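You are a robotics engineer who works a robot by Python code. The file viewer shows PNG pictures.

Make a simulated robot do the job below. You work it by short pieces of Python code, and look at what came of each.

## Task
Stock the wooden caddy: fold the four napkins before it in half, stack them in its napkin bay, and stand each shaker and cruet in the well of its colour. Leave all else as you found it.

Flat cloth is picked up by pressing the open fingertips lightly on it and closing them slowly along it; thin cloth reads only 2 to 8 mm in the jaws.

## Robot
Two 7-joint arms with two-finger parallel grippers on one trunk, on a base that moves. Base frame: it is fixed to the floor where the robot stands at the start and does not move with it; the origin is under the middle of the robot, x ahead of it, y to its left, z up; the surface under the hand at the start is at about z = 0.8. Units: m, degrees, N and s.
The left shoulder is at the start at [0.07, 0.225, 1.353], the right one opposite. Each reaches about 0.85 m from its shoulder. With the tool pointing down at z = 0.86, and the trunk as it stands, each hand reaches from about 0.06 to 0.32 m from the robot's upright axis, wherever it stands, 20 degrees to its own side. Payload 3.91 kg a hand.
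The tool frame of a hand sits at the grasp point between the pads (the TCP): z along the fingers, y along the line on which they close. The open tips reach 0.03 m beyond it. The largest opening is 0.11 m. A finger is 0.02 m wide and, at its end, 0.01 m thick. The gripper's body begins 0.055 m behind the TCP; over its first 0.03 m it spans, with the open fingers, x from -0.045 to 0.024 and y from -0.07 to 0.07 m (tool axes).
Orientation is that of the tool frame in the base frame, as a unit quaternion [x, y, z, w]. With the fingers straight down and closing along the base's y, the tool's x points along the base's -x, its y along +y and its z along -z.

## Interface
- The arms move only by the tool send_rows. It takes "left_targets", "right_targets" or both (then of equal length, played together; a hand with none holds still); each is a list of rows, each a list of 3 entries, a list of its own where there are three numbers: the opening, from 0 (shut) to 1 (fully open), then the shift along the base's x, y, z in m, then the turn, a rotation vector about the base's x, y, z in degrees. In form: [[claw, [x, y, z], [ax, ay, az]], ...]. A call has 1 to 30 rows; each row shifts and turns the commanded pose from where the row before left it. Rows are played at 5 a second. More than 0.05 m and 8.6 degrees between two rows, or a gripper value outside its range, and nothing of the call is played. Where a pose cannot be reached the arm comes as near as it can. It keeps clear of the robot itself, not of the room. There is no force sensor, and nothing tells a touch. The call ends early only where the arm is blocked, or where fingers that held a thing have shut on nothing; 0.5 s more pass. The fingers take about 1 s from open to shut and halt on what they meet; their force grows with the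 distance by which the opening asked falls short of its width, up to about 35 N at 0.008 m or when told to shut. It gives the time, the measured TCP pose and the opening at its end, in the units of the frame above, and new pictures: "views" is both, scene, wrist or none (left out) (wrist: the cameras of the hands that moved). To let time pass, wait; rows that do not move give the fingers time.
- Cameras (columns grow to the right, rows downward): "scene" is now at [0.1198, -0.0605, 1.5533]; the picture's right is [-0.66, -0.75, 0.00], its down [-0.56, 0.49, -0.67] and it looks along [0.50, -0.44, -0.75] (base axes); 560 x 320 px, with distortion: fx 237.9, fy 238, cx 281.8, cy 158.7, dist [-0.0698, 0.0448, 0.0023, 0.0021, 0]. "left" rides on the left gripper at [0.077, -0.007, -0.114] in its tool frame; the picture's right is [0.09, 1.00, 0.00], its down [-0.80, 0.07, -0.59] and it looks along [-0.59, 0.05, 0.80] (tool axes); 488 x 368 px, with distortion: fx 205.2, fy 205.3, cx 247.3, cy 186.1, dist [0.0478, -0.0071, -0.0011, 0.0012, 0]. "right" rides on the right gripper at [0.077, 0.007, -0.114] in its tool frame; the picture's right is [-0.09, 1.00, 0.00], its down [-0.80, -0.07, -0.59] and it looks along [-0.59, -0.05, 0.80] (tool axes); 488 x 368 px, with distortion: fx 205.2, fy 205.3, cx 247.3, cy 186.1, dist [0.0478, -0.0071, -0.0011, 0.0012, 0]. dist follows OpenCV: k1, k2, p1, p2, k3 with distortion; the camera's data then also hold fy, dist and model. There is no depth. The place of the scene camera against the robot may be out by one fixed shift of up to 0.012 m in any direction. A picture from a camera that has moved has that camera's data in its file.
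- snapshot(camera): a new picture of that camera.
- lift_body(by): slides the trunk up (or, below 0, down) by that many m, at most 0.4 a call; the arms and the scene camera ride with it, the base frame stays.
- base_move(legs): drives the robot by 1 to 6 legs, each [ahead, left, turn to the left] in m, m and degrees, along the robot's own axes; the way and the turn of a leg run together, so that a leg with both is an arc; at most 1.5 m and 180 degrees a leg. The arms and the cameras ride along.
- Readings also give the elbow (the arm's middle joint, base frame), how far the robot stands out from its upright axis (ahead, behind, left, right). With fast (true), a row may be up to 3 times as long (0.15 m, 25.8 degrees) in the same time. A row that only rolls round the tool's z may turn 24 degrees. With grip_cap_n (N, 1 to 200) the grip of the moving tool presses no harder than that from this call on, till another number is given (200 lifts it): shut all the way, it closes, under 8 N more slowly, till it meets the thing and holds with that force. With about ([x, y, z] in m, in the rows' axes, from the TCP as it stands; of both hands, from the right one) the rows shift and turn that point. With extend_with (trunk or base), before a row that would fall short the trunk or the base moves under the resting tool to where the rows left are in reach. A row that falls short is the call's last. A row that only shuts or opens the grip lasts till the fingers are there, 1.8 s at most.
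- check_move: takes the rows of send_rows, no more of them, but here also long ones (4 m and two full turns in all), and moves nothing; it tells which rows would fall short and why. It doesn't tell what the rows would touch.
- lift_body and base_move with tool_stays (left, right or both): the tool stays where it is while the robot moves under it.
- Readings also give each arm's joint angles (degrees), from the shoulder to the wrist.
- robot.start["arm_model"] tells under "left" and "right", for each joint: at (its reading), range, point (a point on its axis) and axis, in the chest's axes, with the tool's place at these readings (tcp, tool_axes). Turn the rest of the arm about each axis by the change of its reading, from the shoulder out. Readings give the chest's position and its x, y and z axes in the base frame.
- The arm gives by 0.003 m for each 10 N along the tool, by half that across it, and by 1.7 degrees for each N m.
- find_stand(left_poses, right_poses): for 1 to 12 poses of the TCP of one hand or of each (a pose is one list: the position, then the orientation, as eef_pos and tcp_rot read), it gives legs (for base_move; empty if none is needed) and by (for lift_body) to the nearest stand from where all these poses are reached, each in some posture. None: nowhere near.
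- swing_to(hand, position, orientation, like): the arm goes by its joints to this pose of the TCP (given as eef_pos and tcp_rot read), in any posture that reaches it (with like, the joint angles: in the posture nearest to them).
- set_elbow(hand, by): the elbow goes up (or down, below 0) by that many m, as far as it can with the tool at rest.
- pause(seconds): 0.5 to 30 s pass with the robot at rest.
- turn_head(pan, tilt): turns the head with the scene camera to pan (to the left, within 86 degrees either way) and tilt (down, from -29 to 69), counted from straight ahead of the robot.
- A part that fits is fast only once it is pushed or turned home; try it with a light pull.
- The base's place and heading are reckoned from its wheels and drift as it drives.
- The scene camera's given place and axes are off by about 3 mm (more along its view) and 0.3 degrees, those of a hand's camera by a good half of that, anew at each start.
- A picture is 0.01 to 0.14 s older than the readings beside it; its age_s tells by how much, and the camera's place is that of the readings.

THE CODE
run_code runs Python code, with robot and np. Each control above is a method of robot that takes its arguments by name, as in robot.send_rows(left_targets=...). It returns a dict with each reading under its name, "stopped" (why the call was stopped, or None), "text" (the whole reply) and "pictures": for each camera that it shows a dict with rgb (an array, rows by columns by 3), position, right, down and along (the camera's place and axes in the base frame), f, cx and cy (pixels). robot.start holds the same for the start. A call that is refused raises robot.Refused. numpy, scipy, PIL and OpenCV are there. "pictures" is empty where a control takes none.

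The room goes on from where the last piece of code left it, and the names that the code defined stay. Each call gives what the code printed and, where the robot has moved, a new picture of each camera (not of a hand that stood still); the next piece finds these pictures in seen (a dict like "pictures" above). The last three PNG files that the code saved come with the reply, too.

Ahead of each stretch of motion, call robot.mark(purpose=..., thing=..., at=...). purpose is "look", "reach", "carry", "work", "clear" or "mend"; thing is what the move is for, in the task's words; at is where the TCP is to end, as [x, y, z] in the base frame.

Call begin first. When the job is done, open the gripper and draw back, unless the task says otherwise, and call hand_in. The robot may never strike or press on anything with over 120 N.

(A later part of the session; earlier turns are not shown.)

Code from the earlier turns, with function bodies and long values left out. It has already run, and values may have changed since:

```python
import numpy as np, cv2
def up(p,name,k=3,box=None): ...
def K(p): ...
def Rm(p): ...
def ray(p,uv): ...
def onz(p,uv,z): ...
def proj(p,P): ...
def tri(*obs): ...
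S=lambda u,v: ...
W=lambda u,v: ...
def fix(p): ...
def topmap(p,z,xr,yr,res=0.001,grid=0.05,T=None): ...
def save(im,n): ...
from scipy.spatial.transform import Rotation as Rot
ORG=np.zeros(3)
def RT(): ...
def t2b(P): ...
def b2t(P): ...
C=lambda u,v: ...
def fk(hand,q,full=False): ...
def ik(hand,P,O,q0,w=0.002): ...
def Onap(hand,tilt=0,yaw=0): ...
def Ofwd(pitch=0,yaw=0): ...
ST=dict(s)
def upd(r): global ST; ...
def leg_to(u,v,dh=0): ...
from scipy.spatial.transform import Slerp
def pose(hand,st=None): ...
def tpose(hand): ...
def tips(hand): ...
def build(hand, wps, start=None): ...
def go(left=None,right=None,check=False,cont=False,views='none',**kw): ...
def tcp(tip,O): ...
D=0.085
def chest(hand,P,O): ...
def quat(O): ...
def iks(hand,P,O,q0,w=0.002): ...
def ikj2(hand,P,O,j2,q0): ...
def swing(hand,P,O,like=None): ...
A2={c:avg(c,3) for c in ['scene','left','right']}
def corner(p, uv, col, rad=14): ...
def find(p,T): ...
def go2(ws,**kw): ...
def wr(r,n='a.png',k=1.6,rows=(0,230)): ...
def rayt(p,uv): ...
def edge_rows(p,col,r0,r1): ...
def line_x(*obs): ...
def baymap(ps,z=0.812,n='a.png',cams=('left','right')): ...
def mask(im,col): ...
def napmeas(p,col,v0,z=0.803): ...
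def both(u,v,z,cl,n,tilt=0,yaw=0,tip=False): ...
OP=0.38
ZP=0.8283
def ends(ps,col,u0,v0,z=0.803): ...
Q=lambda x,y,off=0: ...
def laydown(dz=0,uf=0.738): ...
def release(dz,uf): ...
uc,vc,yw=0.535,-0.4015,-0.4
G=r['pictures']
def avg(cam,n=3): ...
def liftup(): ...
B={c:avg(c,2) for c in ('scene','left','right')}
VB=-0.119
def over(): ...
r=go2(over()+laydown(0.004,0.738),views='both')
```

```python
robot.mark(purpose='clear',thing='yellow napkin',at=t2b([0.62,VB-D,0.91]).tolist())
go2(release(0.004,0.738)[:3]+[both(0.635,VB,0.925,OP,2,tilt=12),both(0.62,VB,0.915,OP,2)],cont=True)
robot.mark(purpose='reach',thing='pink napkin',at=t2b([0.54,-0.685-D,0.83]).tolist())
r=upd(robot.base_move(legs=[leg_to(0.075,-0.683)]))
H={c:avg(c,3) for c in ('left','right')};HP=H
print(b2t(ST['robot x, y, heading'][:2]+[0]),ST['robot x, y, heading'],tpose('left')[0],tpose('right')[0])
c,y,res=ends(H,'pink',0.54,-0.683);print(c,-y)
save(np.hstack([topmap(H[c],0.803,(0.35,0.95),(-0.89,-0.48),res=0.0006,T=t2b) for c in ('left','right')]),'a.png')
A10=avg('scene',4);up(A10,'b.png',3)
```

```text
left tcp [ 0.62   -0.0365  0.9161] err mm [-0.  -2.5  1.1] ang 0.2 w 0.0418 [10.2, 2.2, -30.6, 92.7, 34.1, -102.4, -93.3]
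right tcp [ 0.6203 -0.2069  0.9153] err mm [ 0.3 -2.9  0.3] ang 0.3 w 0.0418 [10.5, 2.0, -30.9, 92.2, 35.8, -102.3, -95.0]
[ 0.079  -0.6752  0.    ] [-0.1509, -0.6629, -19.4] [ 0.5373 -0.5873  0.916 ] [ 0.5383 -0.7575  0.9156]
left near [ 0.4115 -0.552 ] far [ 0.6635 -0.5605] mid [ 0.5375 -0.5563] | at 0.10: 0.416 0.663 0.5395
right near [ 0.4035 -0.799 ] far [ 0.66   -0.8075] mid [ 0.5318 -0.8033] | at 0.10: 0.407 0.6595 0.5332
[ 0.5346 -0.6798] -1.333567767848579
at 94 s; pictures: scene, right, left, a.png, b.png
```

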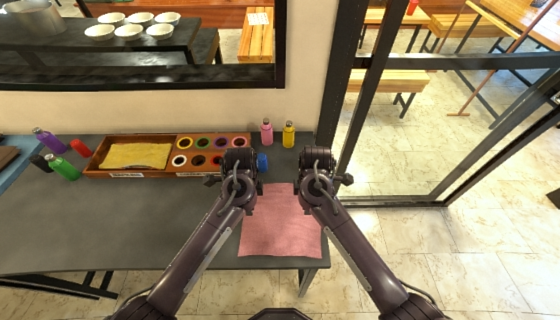

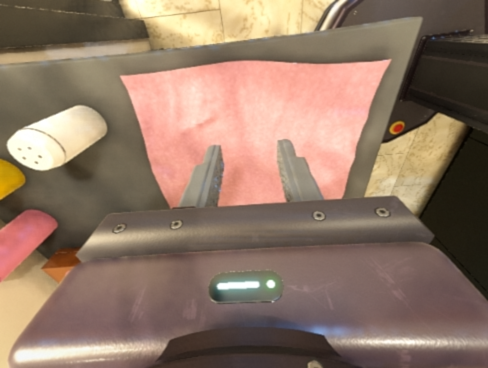

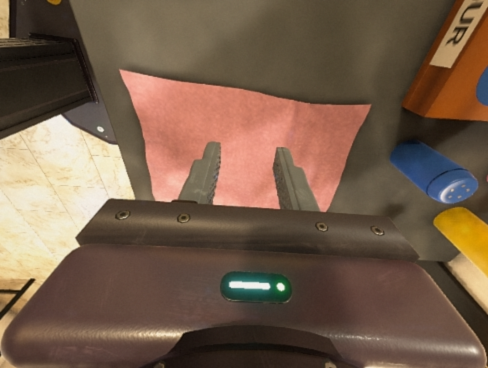

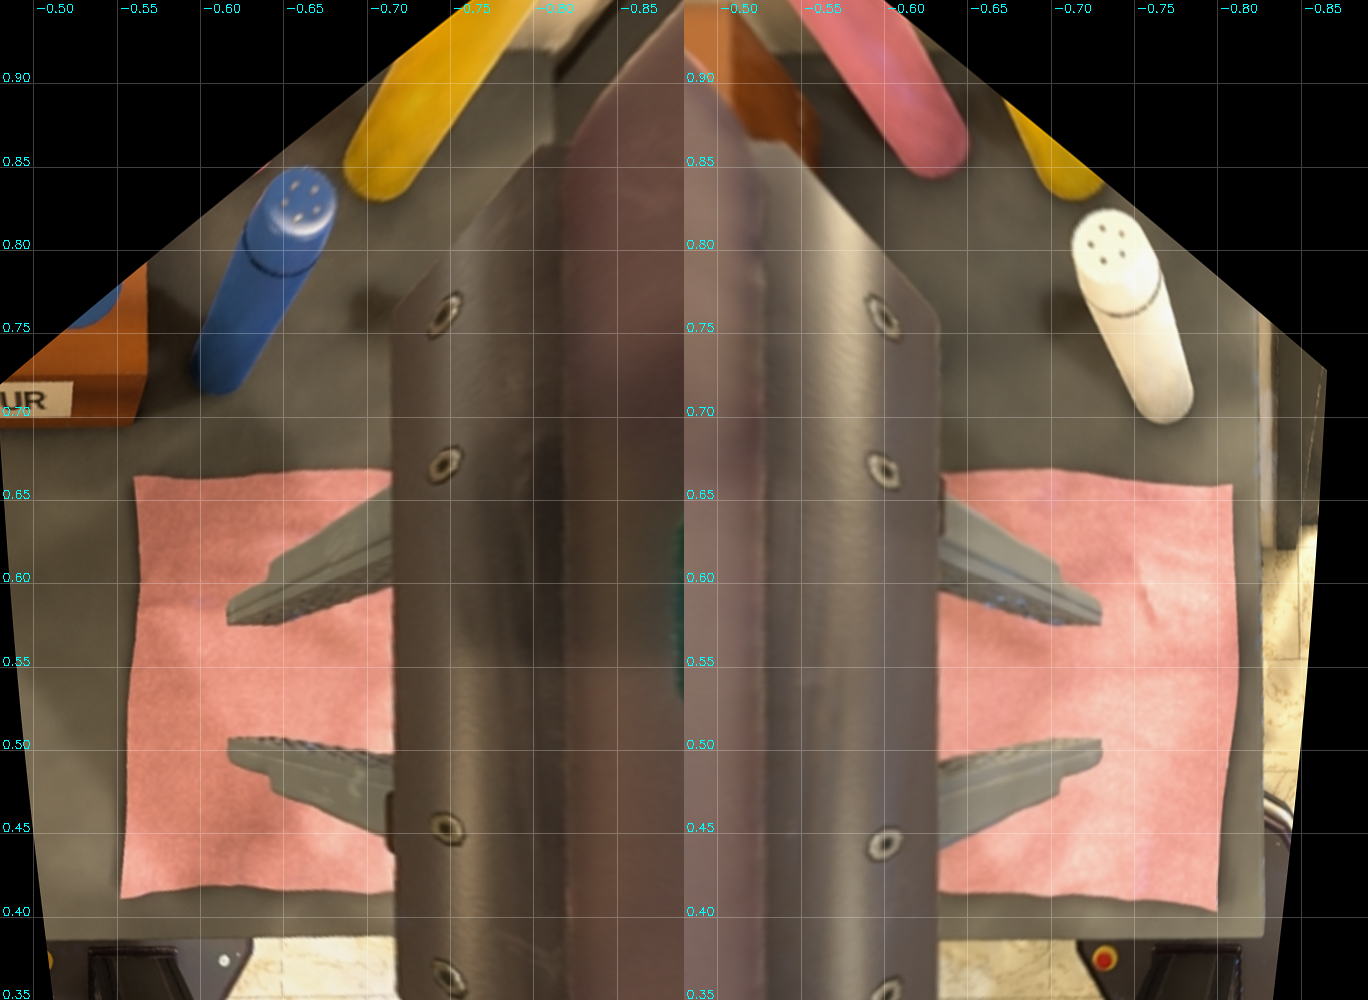

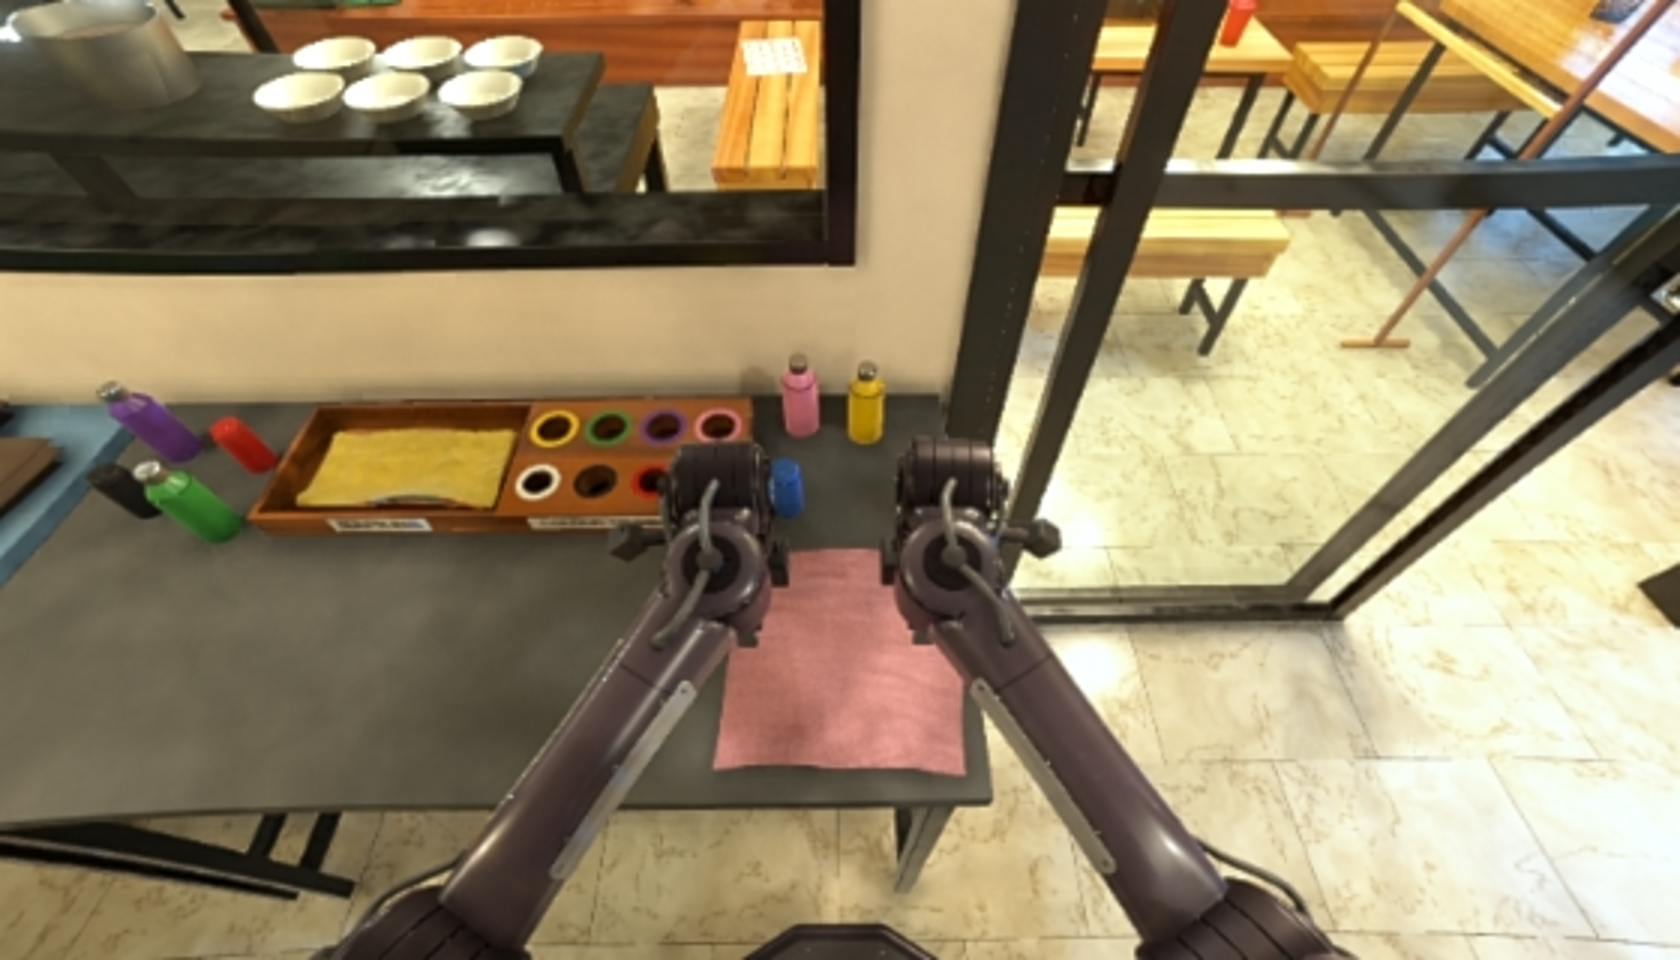

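```python
uc,vc,yw=0.536,-0.680,-1.7
print(ST['chest position'],ST['chest axes'],ST['robot x, y, heading'])
go2([both(uc,vc,0.842,OP,3,yaw=yw),both(uc,vc,ZP,OP,2,yaw=yw)])
print(ST['chest position'],ST['chest axes'],ST['robot x, y, heading'])
robot.mark(purpose='work',thing='pink napkin',at=t2b([uc,vc-D,0.83]).tolist())
r=go2([both(uc,vc,ZP,0,9,yaw=yw)],cont=True,views='wrist')
G=r['pictures'];print(ends(G,'pink',uc,vc)[:2]);wr(r)
```

```text
[-0.1481, -0.6613, 1.3527] [[0.9428, -0.3332, -0.0035], [0.3332, 0.9428, -0.0013], [0.0037, 0.0001, 1.0]] [-0.1509, -0.6629, -19.4]
left tcp [ 0.5378 -0.5975  0.8312] err mm [-0.7 -2.4  2.9] ang 0.3 w 0.0415 [7.4, -5.0, -24.3, 78.5, 29.4, -86.5, -96.2]
right tcp [ 0.5329 -0.7663  0.831 ] err mm [-0.6 -1.3  2.7] ang 0.4 w 0.0417 [6.0, -4.6, -22.8, 80.2, 32.2, -86.9, -97.6]
[-0.1505, -0.6626, 1.353] [[0.9428, -0.3333, -0.0021], [0.3333, 0.9428, 0.0], [0.002, -0.0007, 1.0]] [-0.151, -0.6633, -19.4]
left tcp [ 0.539  -0.5972  0.8312] err mm [ 0.5 -2.2  2.9] ang 0.5 w 0.0018 [7.3, -5.2, -23.8, 78.6, 29.0, -86.4, -96.4]
right tcp [ 0.533  -0.7657  0.831 ] err mm [-0.5 -0.7  2.7] ang 0.3 w 0.0018 [6.0, -4.4, -23.3, 80.4, 32.3, -86.7, -97.0]
left near [ 0.425 -0.554] far [ 0.6485 -0.561 ] mid [ 0.5368 -0.5575] | at 0.10: 0.429 0.6485 0.5388
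right near [ 0.419 -0.799] far [ 0.6445 -0.8055] mid [ 0.5318 -0.8023] | at 0.10: 0.4225 0.6445 0.5335
(array([ 0.5343, -0.6799]), np.float64(1.170333213834048))
at 101 s; pictures: scene, right, left, a.png
```

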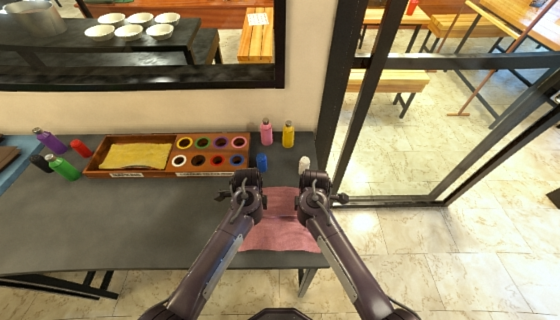

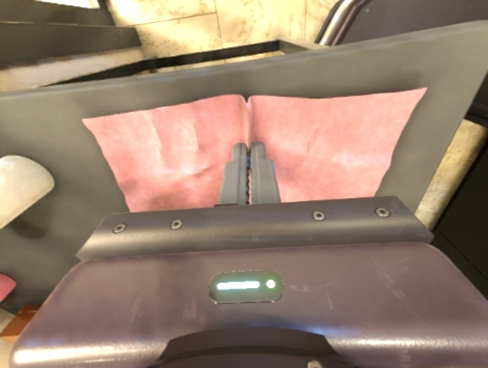

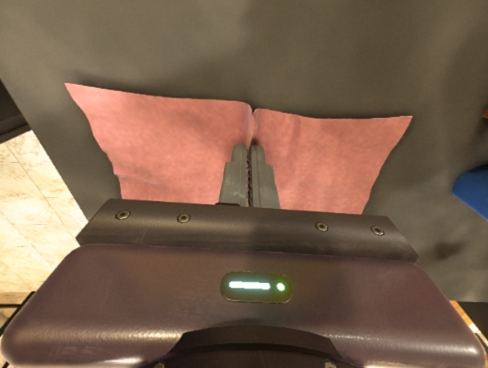

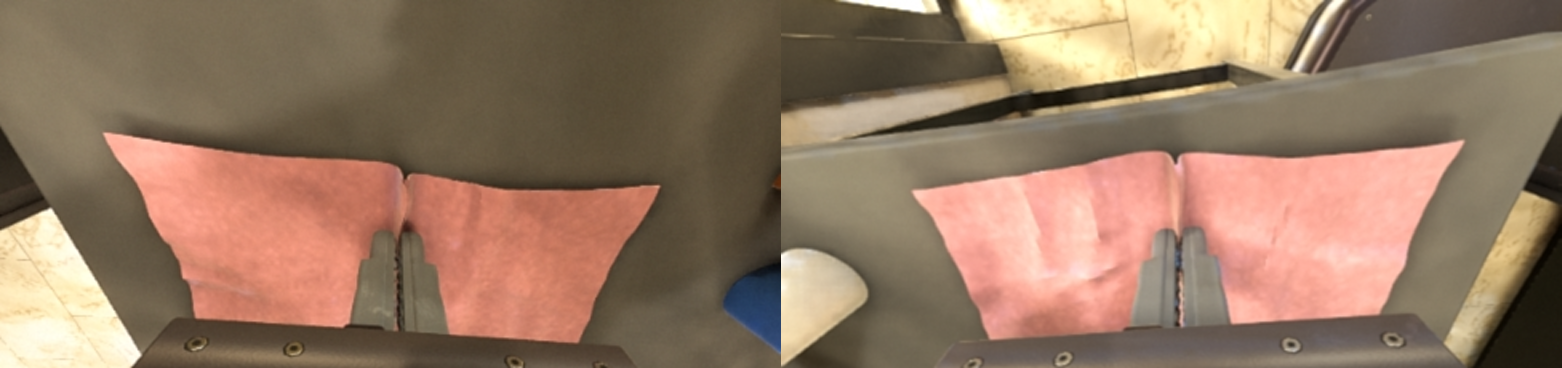

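```python
robot.mark(purpose='carry',thing='pink napkin',at=t2b([0.722,VB-D,0.865]).tolist())
go2([both(uc,vc,0.82,0,2,yaw=yw,tip=True),both(uc,vc,0.90,0,4,yaw=yw,tip=True),both(uc+0.01,vc,0.955,0,3,tilt=7,yaw=yw/2,tip=True),both(uc+0.025,vc,0.98,0,2,tilt=14,tip=True)],cont=True)
r=upd(robot.base_move(legs=[leg_to(0.158,-0.118)]))
B={c:avg(c,3) for c in ('scene','left','right')}
print(b2t(ST['robot x, y, heading'][:2]+[0]),ST['robot x, y, heading'],tips('left'),tips('right'))
baymap(B,0.839);wr(B,'b.png')
```

```text
left tcp [ 0.5538 -0.5971  1.01  ] err mm [ 0.  -2.1  0.9] ang 0.2 w 0.0018 [14.8, 9.9, -38.3, 107.7, 35.0, -104.6, -85.4]
right tcp [ 0.5542 -0.7666  1.0091] err mm [ 0.4 -1.6 -0. ] ang 0.3 w 0.0018 [13.5, 10.8, -36.4, 108.8, 36.2, -104.2, -88.2]
[ 0.1544 -0.1305  0.    ] [0.102, -0.1746, -19.4] [ 0.6346 -0.0481  0.9803] [ 0.6344 -0.2176  0.9804]
at 108 s; pictures: scene, right, left, a.png, b.png
```

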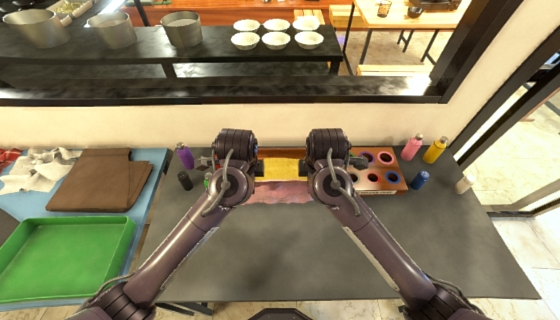

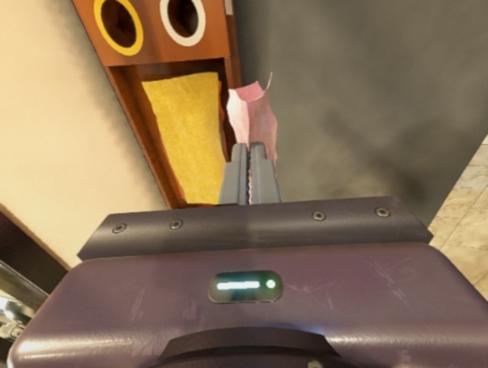

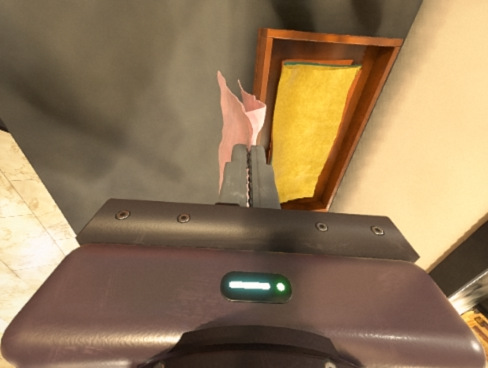

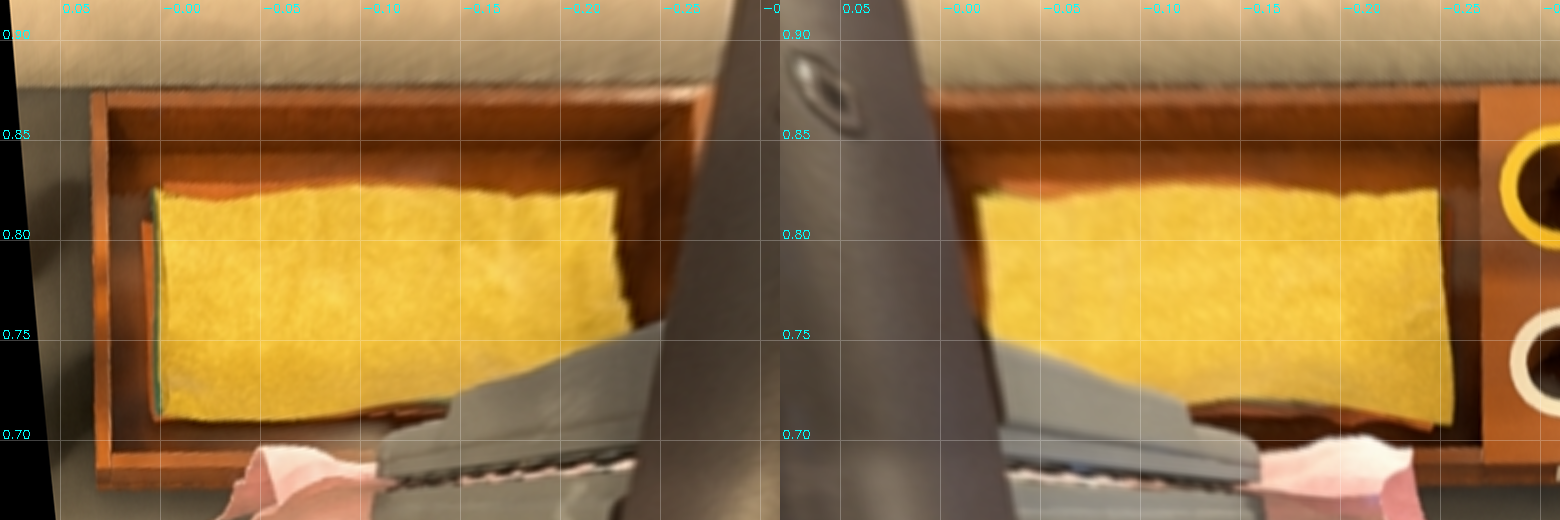

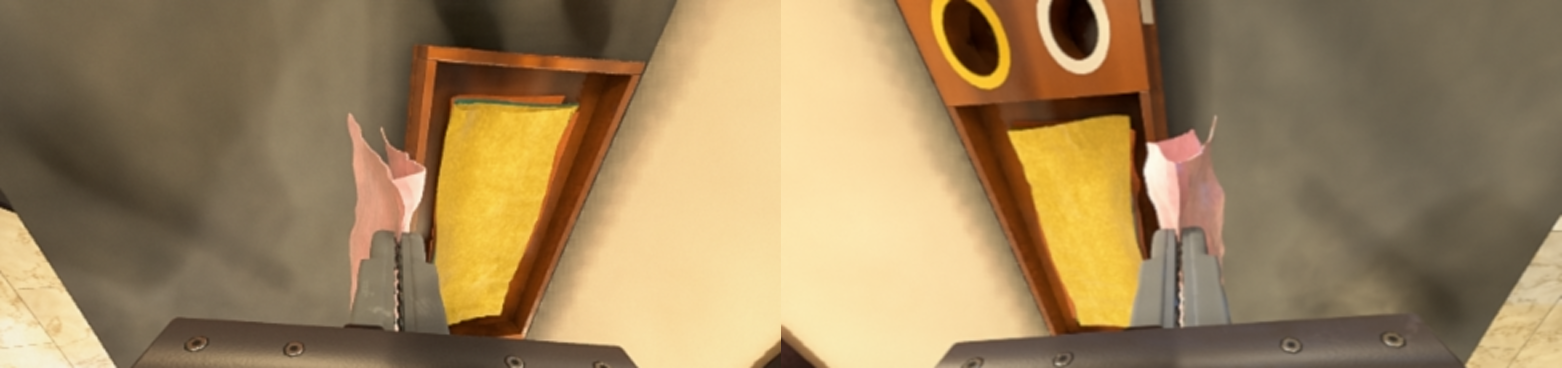

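```python
ORG=ORG+RT()@np.array([-0.005,-0.007,0])
VB=-0.117
ov=[both(0.83,VB,0.98,0,6,tilt=35,tip=True)]+over()[1:]
r=go2(ov+laydown(0.008,0.738),views='both');wr(r,'b.png');baymap(r['pictures'],0.823)
```

```text
left tcp [ 0.7216 -0.0322  0.8656] err mm [-0.1 -0.2  0.4] ang 0.1 w 0.0016 [6.4, -5.0, -21.5, 80.6, 24.1, -54.5, -92.5]
right tcp [ 0.7216 -0.2022  0.8655] err mm [-0.  -0.2  0.3] ang 0.2 w 0.0018 [6.5, -5.4, -21.9, 80.2, 24.7, -54.3, -92.7]
at 113 s; pictures: scene, right, left, b.png, a.png
```

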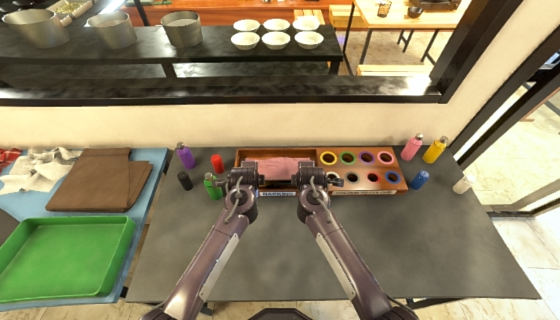

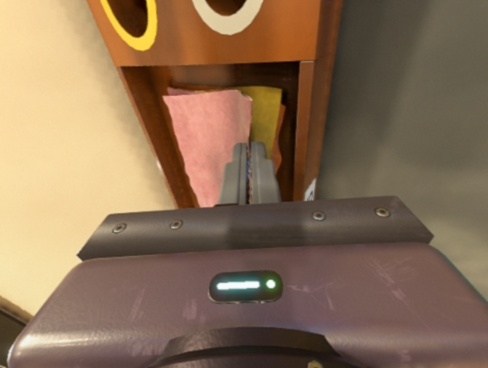

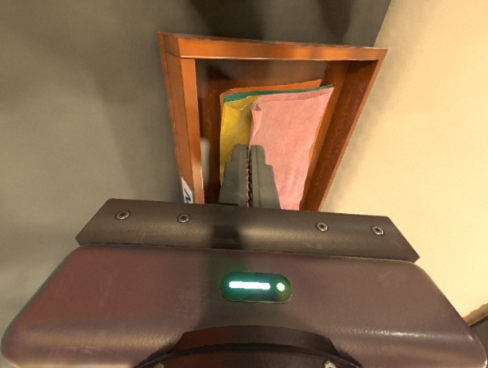

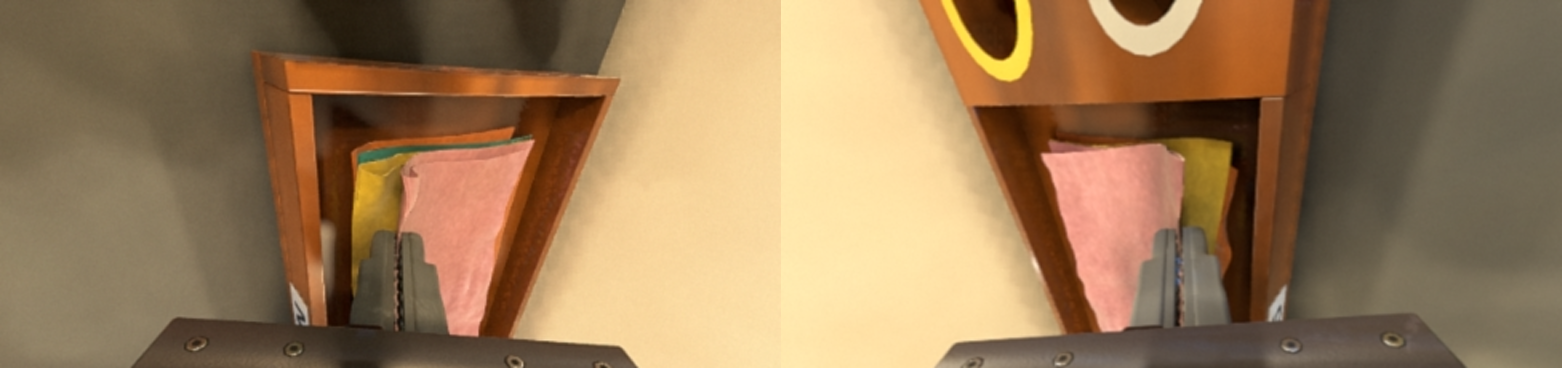

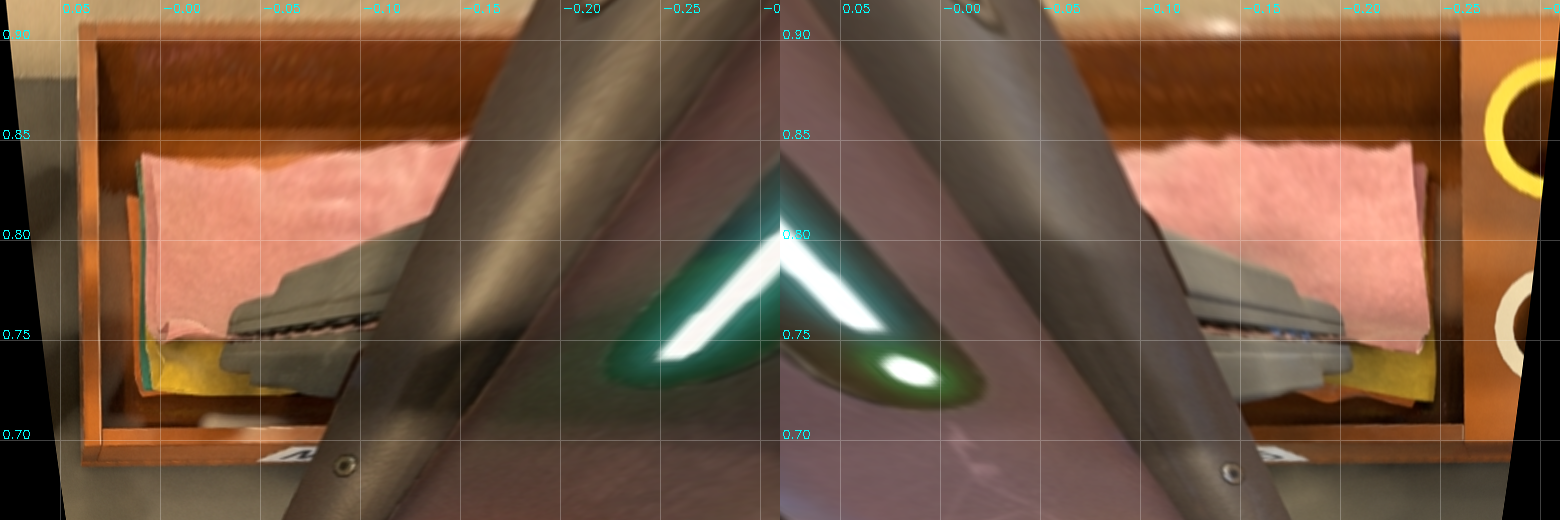

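```python
BOT={'green':(0.703,0.095,'c','left'),'purple':(0.830,0.218,'c','left'),'red':(0.812,0.099,'s','left'),'black':(0.739,0.2005,'s','left'),
     'yellow':(0.85,-0.712,'c','right'),'pink':(0.862,-0.628,'c','right'),'blue':(0.728,-0.61,'s','right'),'white':(0.713,-0.768,'s','right')}
WELL={'yellow':(0.832,-0.303),'green':(0.832,-0.373),'purple':(0.832,-0.444),'pink':(0.832,-0.515),'white':(0.745,-0.304),'black':(0.745,-0.374),'red':(0.745,-0.446),'blue':(0.745,-0.517)}
GZ={'c':0.882,'s':0.854};EXT=0.015
def study(ur,vr,zc,pitch):
    print('stand',ur,vr,zc,pitch)
    for k,(u,v,t,h) in BOT.items():
        sv=vr+(0.225 if h=='left' else -0.225);o=[]
        for (uu,vv),lim,dz in (((u,v),35,0),(WELL[k],15,0.008)):
            yaw=np.clip(np.degrees(np.arctan2(vv-sv,uu-ur-0.07)),-lim,lim);O=Ofwd(pitch,yaw)
            P=np.array([uu,vv,GZ[t]+dz])-EXT*O[:,2]-[ur,vr,zc]
            q,e,a=ik(h,P,O,np.array([20,5,-20,80,0,-50,0.]));o.append('%s e%.3f y%d'%(q.round(0),e,yaw))
        print('  ',k,*o)
study(0.21,-0.31,1.353,40)
# where is the column?
for nm,p,rb in (('a',A2['left'],(0.09,0.10)),('b',A2['right'],(0.09,0.10))):
    im=cv2.resize(p['rgb'],None,fx=2,fy=2,interpolation=cv2.INTER_CUBIC)
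    for x,c in ((-0.1,(0,0,255)),(0,(0,255,0)),(0.1,(255,0,0))):
        for y in (-0.06,0.06):
            uv=proj(p,t2b([[rb[0]+x,rb[1]+y,z] for z in np.linspace(0.25,0.95,15)])-ORG)*2
            for q in uv: cv2.circle(im,(int(q[0]),int(q[1])),3,c,-1)
    save(im[:480],nm+'.png')
```

```text
stand 0.21 -0.31 1.353 40
   green [-15.  28.   2. 100.  -7. -50.  44.] e0.000 y23 [ 37.   4. -59.  62.  -7. -50.  54.] e0.000 y-15
   purple [ 17.  28.   4.  61. -14. -43.  37.] e0.000 y28 [ 46.  -7. -70.  47. -11. -47.  67.] e0.000 y-15
   red [  9.  27.  -7.  74. -11. -43.  41.] e0.000 y19 [ 33.  -1. -73.  64.   6. -55.  56.] e0.000 y-15
   black [ -3.  27.   8.  79. -10. -44.  42.] e0.000 y31 [ 21.   6. -59.  77.  12. -53.  36.] e0.000 y-15
   yellow [ 15.  23.  -3.  69. -13. -45.  35.] e0.000 y-17 [ 27.   8. -46.  71.  -6. -50.  40.] e0.000 y15
   pink [ 18.  24. -15.  71. -15. -45.  41.] e0.000 y-9 [ 13.  20. -21.  82. -13. -49.  36.] e0.000 y2
   blue [ -8.  31. -15.  96.  -5. -45.  44.] e0.000 y-9 [  0.  31. -27.  95.  -7. -46.  43.] e0.000 y2
   white [-11.  27.   6.  89.  -8. -45.  43.] e0.000 y-28 [ 16.  15. -53.  85.   6. -51.  36.] e0.000 y15
at 113 s; pictures: a.png, b.png
```

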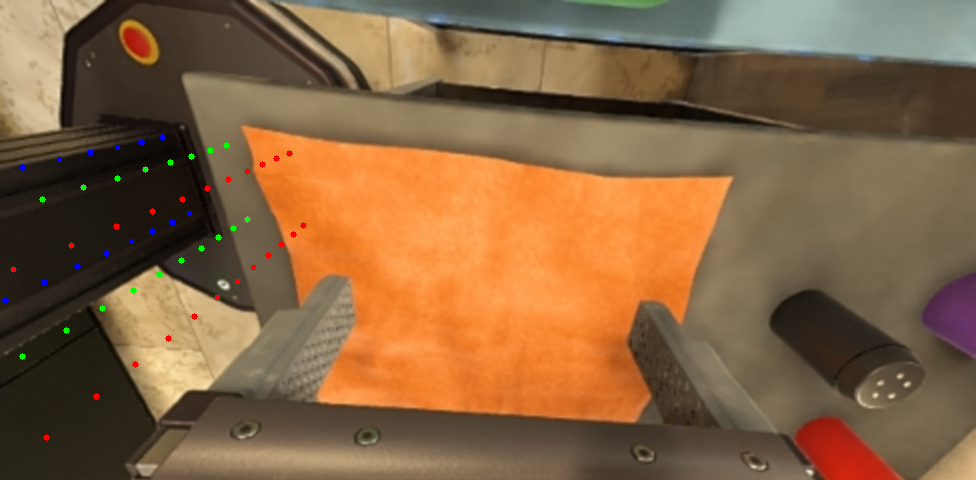

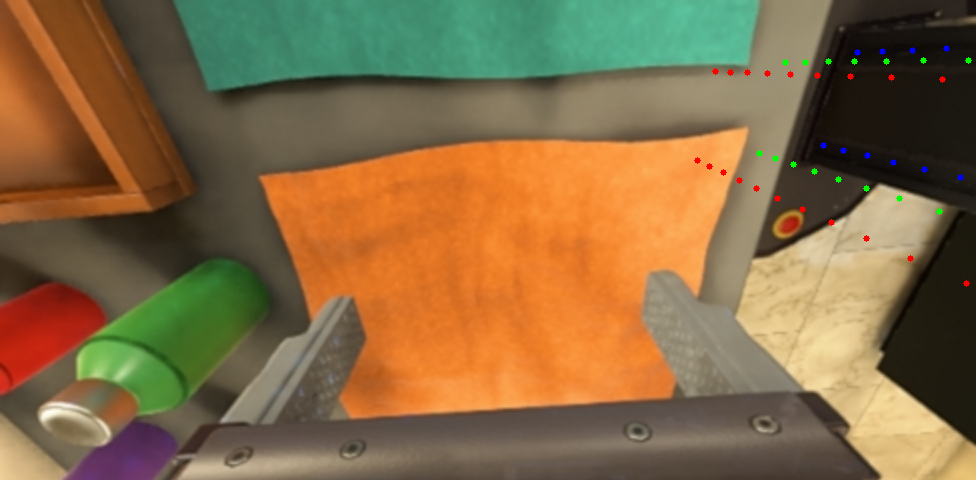

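```python
PITCH=40
def gp(u,v,z,yaw,back=0,pitch=PITCH):
    O=Ofwd(pitch,yaw);return np.array([u,v,z])-(EXT+back)*O[:,2],O
rb=b2t(ST['robot x, y, heading'][:2]+[0]);STAND=np.array([0.21,-0.32,0]);sh=STAND-rb;print(sh)
PL,OLg=gp(0.703,0.095,0.882,23,0.095);PR,ORg=gp(0.85,-0.712,0.882,-15,0.11)
print(PL,PR)
rel=release(0.008,0.738)[:2]+[both(0.68,VB,0.915,0.28,3,tilt=28,tip=True)]
def mid(O1,O2,f): return Slerp([0,1],Rot.from_matrix(np.stack([O1,O2])))(f).as_matrix()
wl=[w[0] for w in rel];wrr=[w[1] for w in rel]
wl+= [(np.array([0.61,0.04,0.99]),mid(wl[-1][1],OLg,0.25),0.4,5),(PL-sh,OLg,0.62,12)]
wrr+=[(np.array([0.67,-0.27,0.99]),mid(wrr[-1][1],ORg,0.25),0.4,5),(PR-sh,ORg,0.62,12)]
go(left=wl,right=wrr,cont=True,check=True)
```

```text
[ 0.0505 -0.1966  0.    ]
[0.6379 0.0674 0.9663] [ 0.7724 -0.6912  0.9778]
every row is in reach
at 113 s; pictures: scene
```

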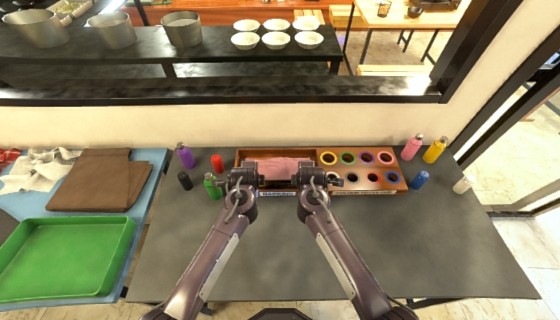

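```python
robot.mark(purpose='clear',thing='pink napkin',at=t2b(PL-sh).tolist())
go(left=wl,right=wrr,cont=True)
robot.mark(purpose='reach',thing='green cruet',at=t2b(gp(0.703,0.095,0.882,23)[0]).tolist())
r=upd(robot.base_move(legs=[leg_to(0.21,-0.32)]))
B={c:avg(c,4) for c in ('scene','left','right')};B0=B
print(b2t(ST['robot x, y, heading'][:2]+[0]),ST['robot x, y, heading'],tpose('left')[0],tpose('right')[0])
save(topmap(B['scene'],0.839,(0.6,0.95),(-0.85,0.3),res=0.0008,T=t2b),'a.png');wr(B,'b.png')
```

```text
left tcp [0.5877 0.264  0.9663] err mm [0.3 0.  0. ] ang 0.4 w 0.0676 [-18.2, -9.5, 23.8, 121.3, -1.8, -61.0, -1.1]
right tcp [ 0.7217 -0.4948  0.9783] err mm [-0.2 -0.2  0.5] ang 0.2 w 0.0678 [8.3, -10.1, 24.3, 100.4, 9.6, -63.9, -22.9]
[ 0.2015 -0.3138  0.    ] [0.0781, -0.368, -19.7] [0.6374 0.0657 0.967 ] [ 0.7689 -0.6938  0.9785]
at 125 s; pictures: scene, right, left, a.png, b.png
```

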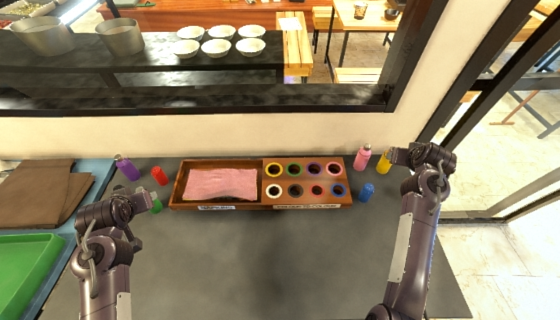

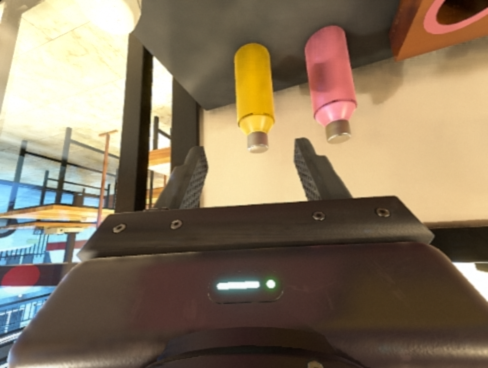

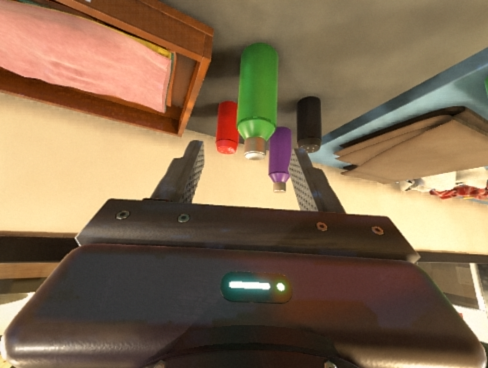

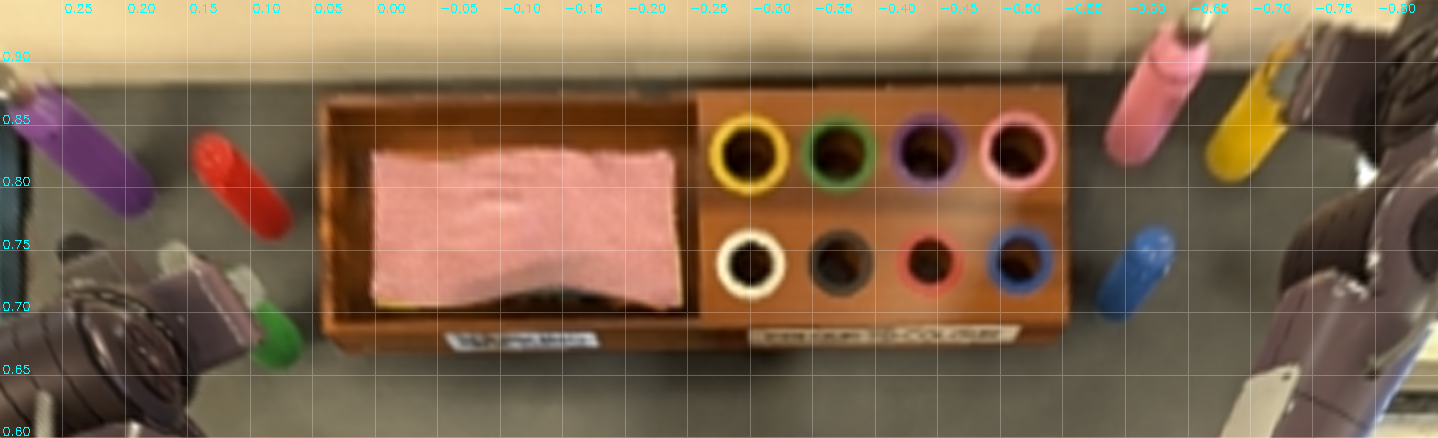

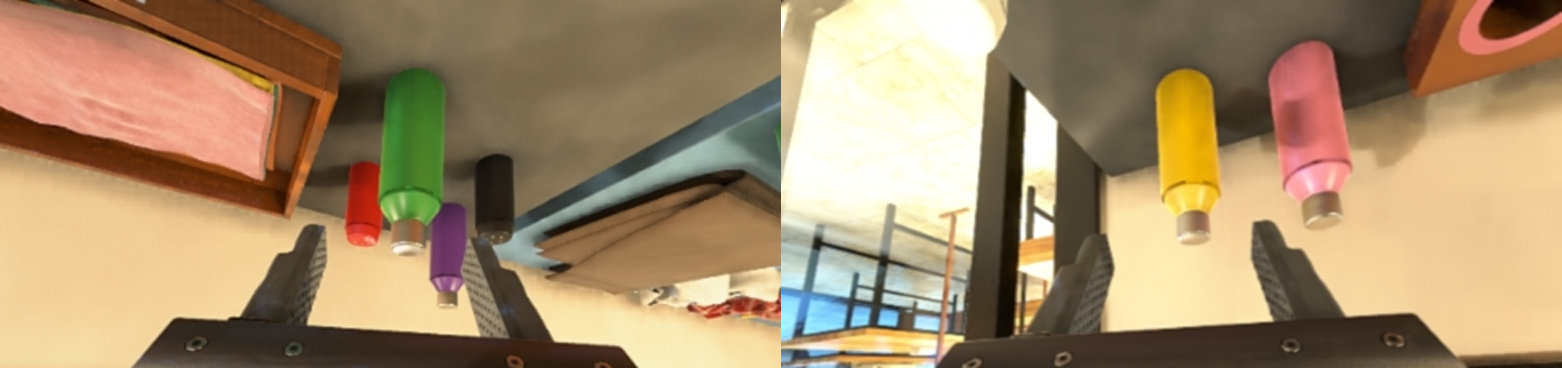

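```python
up(avg('scene',8),'a.png',12,(165,150,275,215))
im=B['left']['rgb'][0:150,0:230][::-1,::-1];up(im,'b.png',6)
def prof(t,dims=None):
    if t=='c': return [(0,0.0185),(0.085,0.0185),(0.103,0.0095),(0.12,0.0095)]
    return [(0,0.015),(0.052,0.015),(0.066,0.015),(0.07,0.012)]
def draw_circ(im,p,c,rad,z,k,off=(0,0),col=(0,255,255)):
    a=np.linspace(0,2*np.pi,49);P=np.stack([c[0]+rad*np.cos(a),c[1]+rad*np.sin(a),np.full(49,z)],1)
    uv=(proj(p,t2b(P))-np.array(off)+.5)*k-.5
    cv2.polylines(im,[(uv*16).astype(np.int32)],True,col,1,cv2.LINE_AA,4)
def over_bot(p,items,box,k=5):
    im=cv2.resize(p['rgb'][box[1]:box[3],box[0]:box[2]],None,fx=k,fy=k,interpolation=cv2.INTER_CUBIC)
    for c,t,z0 in items:
        for h,rad in prof(t): draw_circ(im,p,c,rad,z0+h,k,box[:2])
    return im
save(np.hstack([over_bot(B['left'],[(BOT[n][:2],BOT[n][2],0.80) for n in ('green','purple','red','black')],(200,20,350,200)),over_bot(B['right'],[(BOT[n][:2],BOT[n][2],0.80) for n in ('yellow','pink')],(220,10,370,190))]),'c.png')
```

```text
at 125 s; pictures: a.png, b.png, c.png
```

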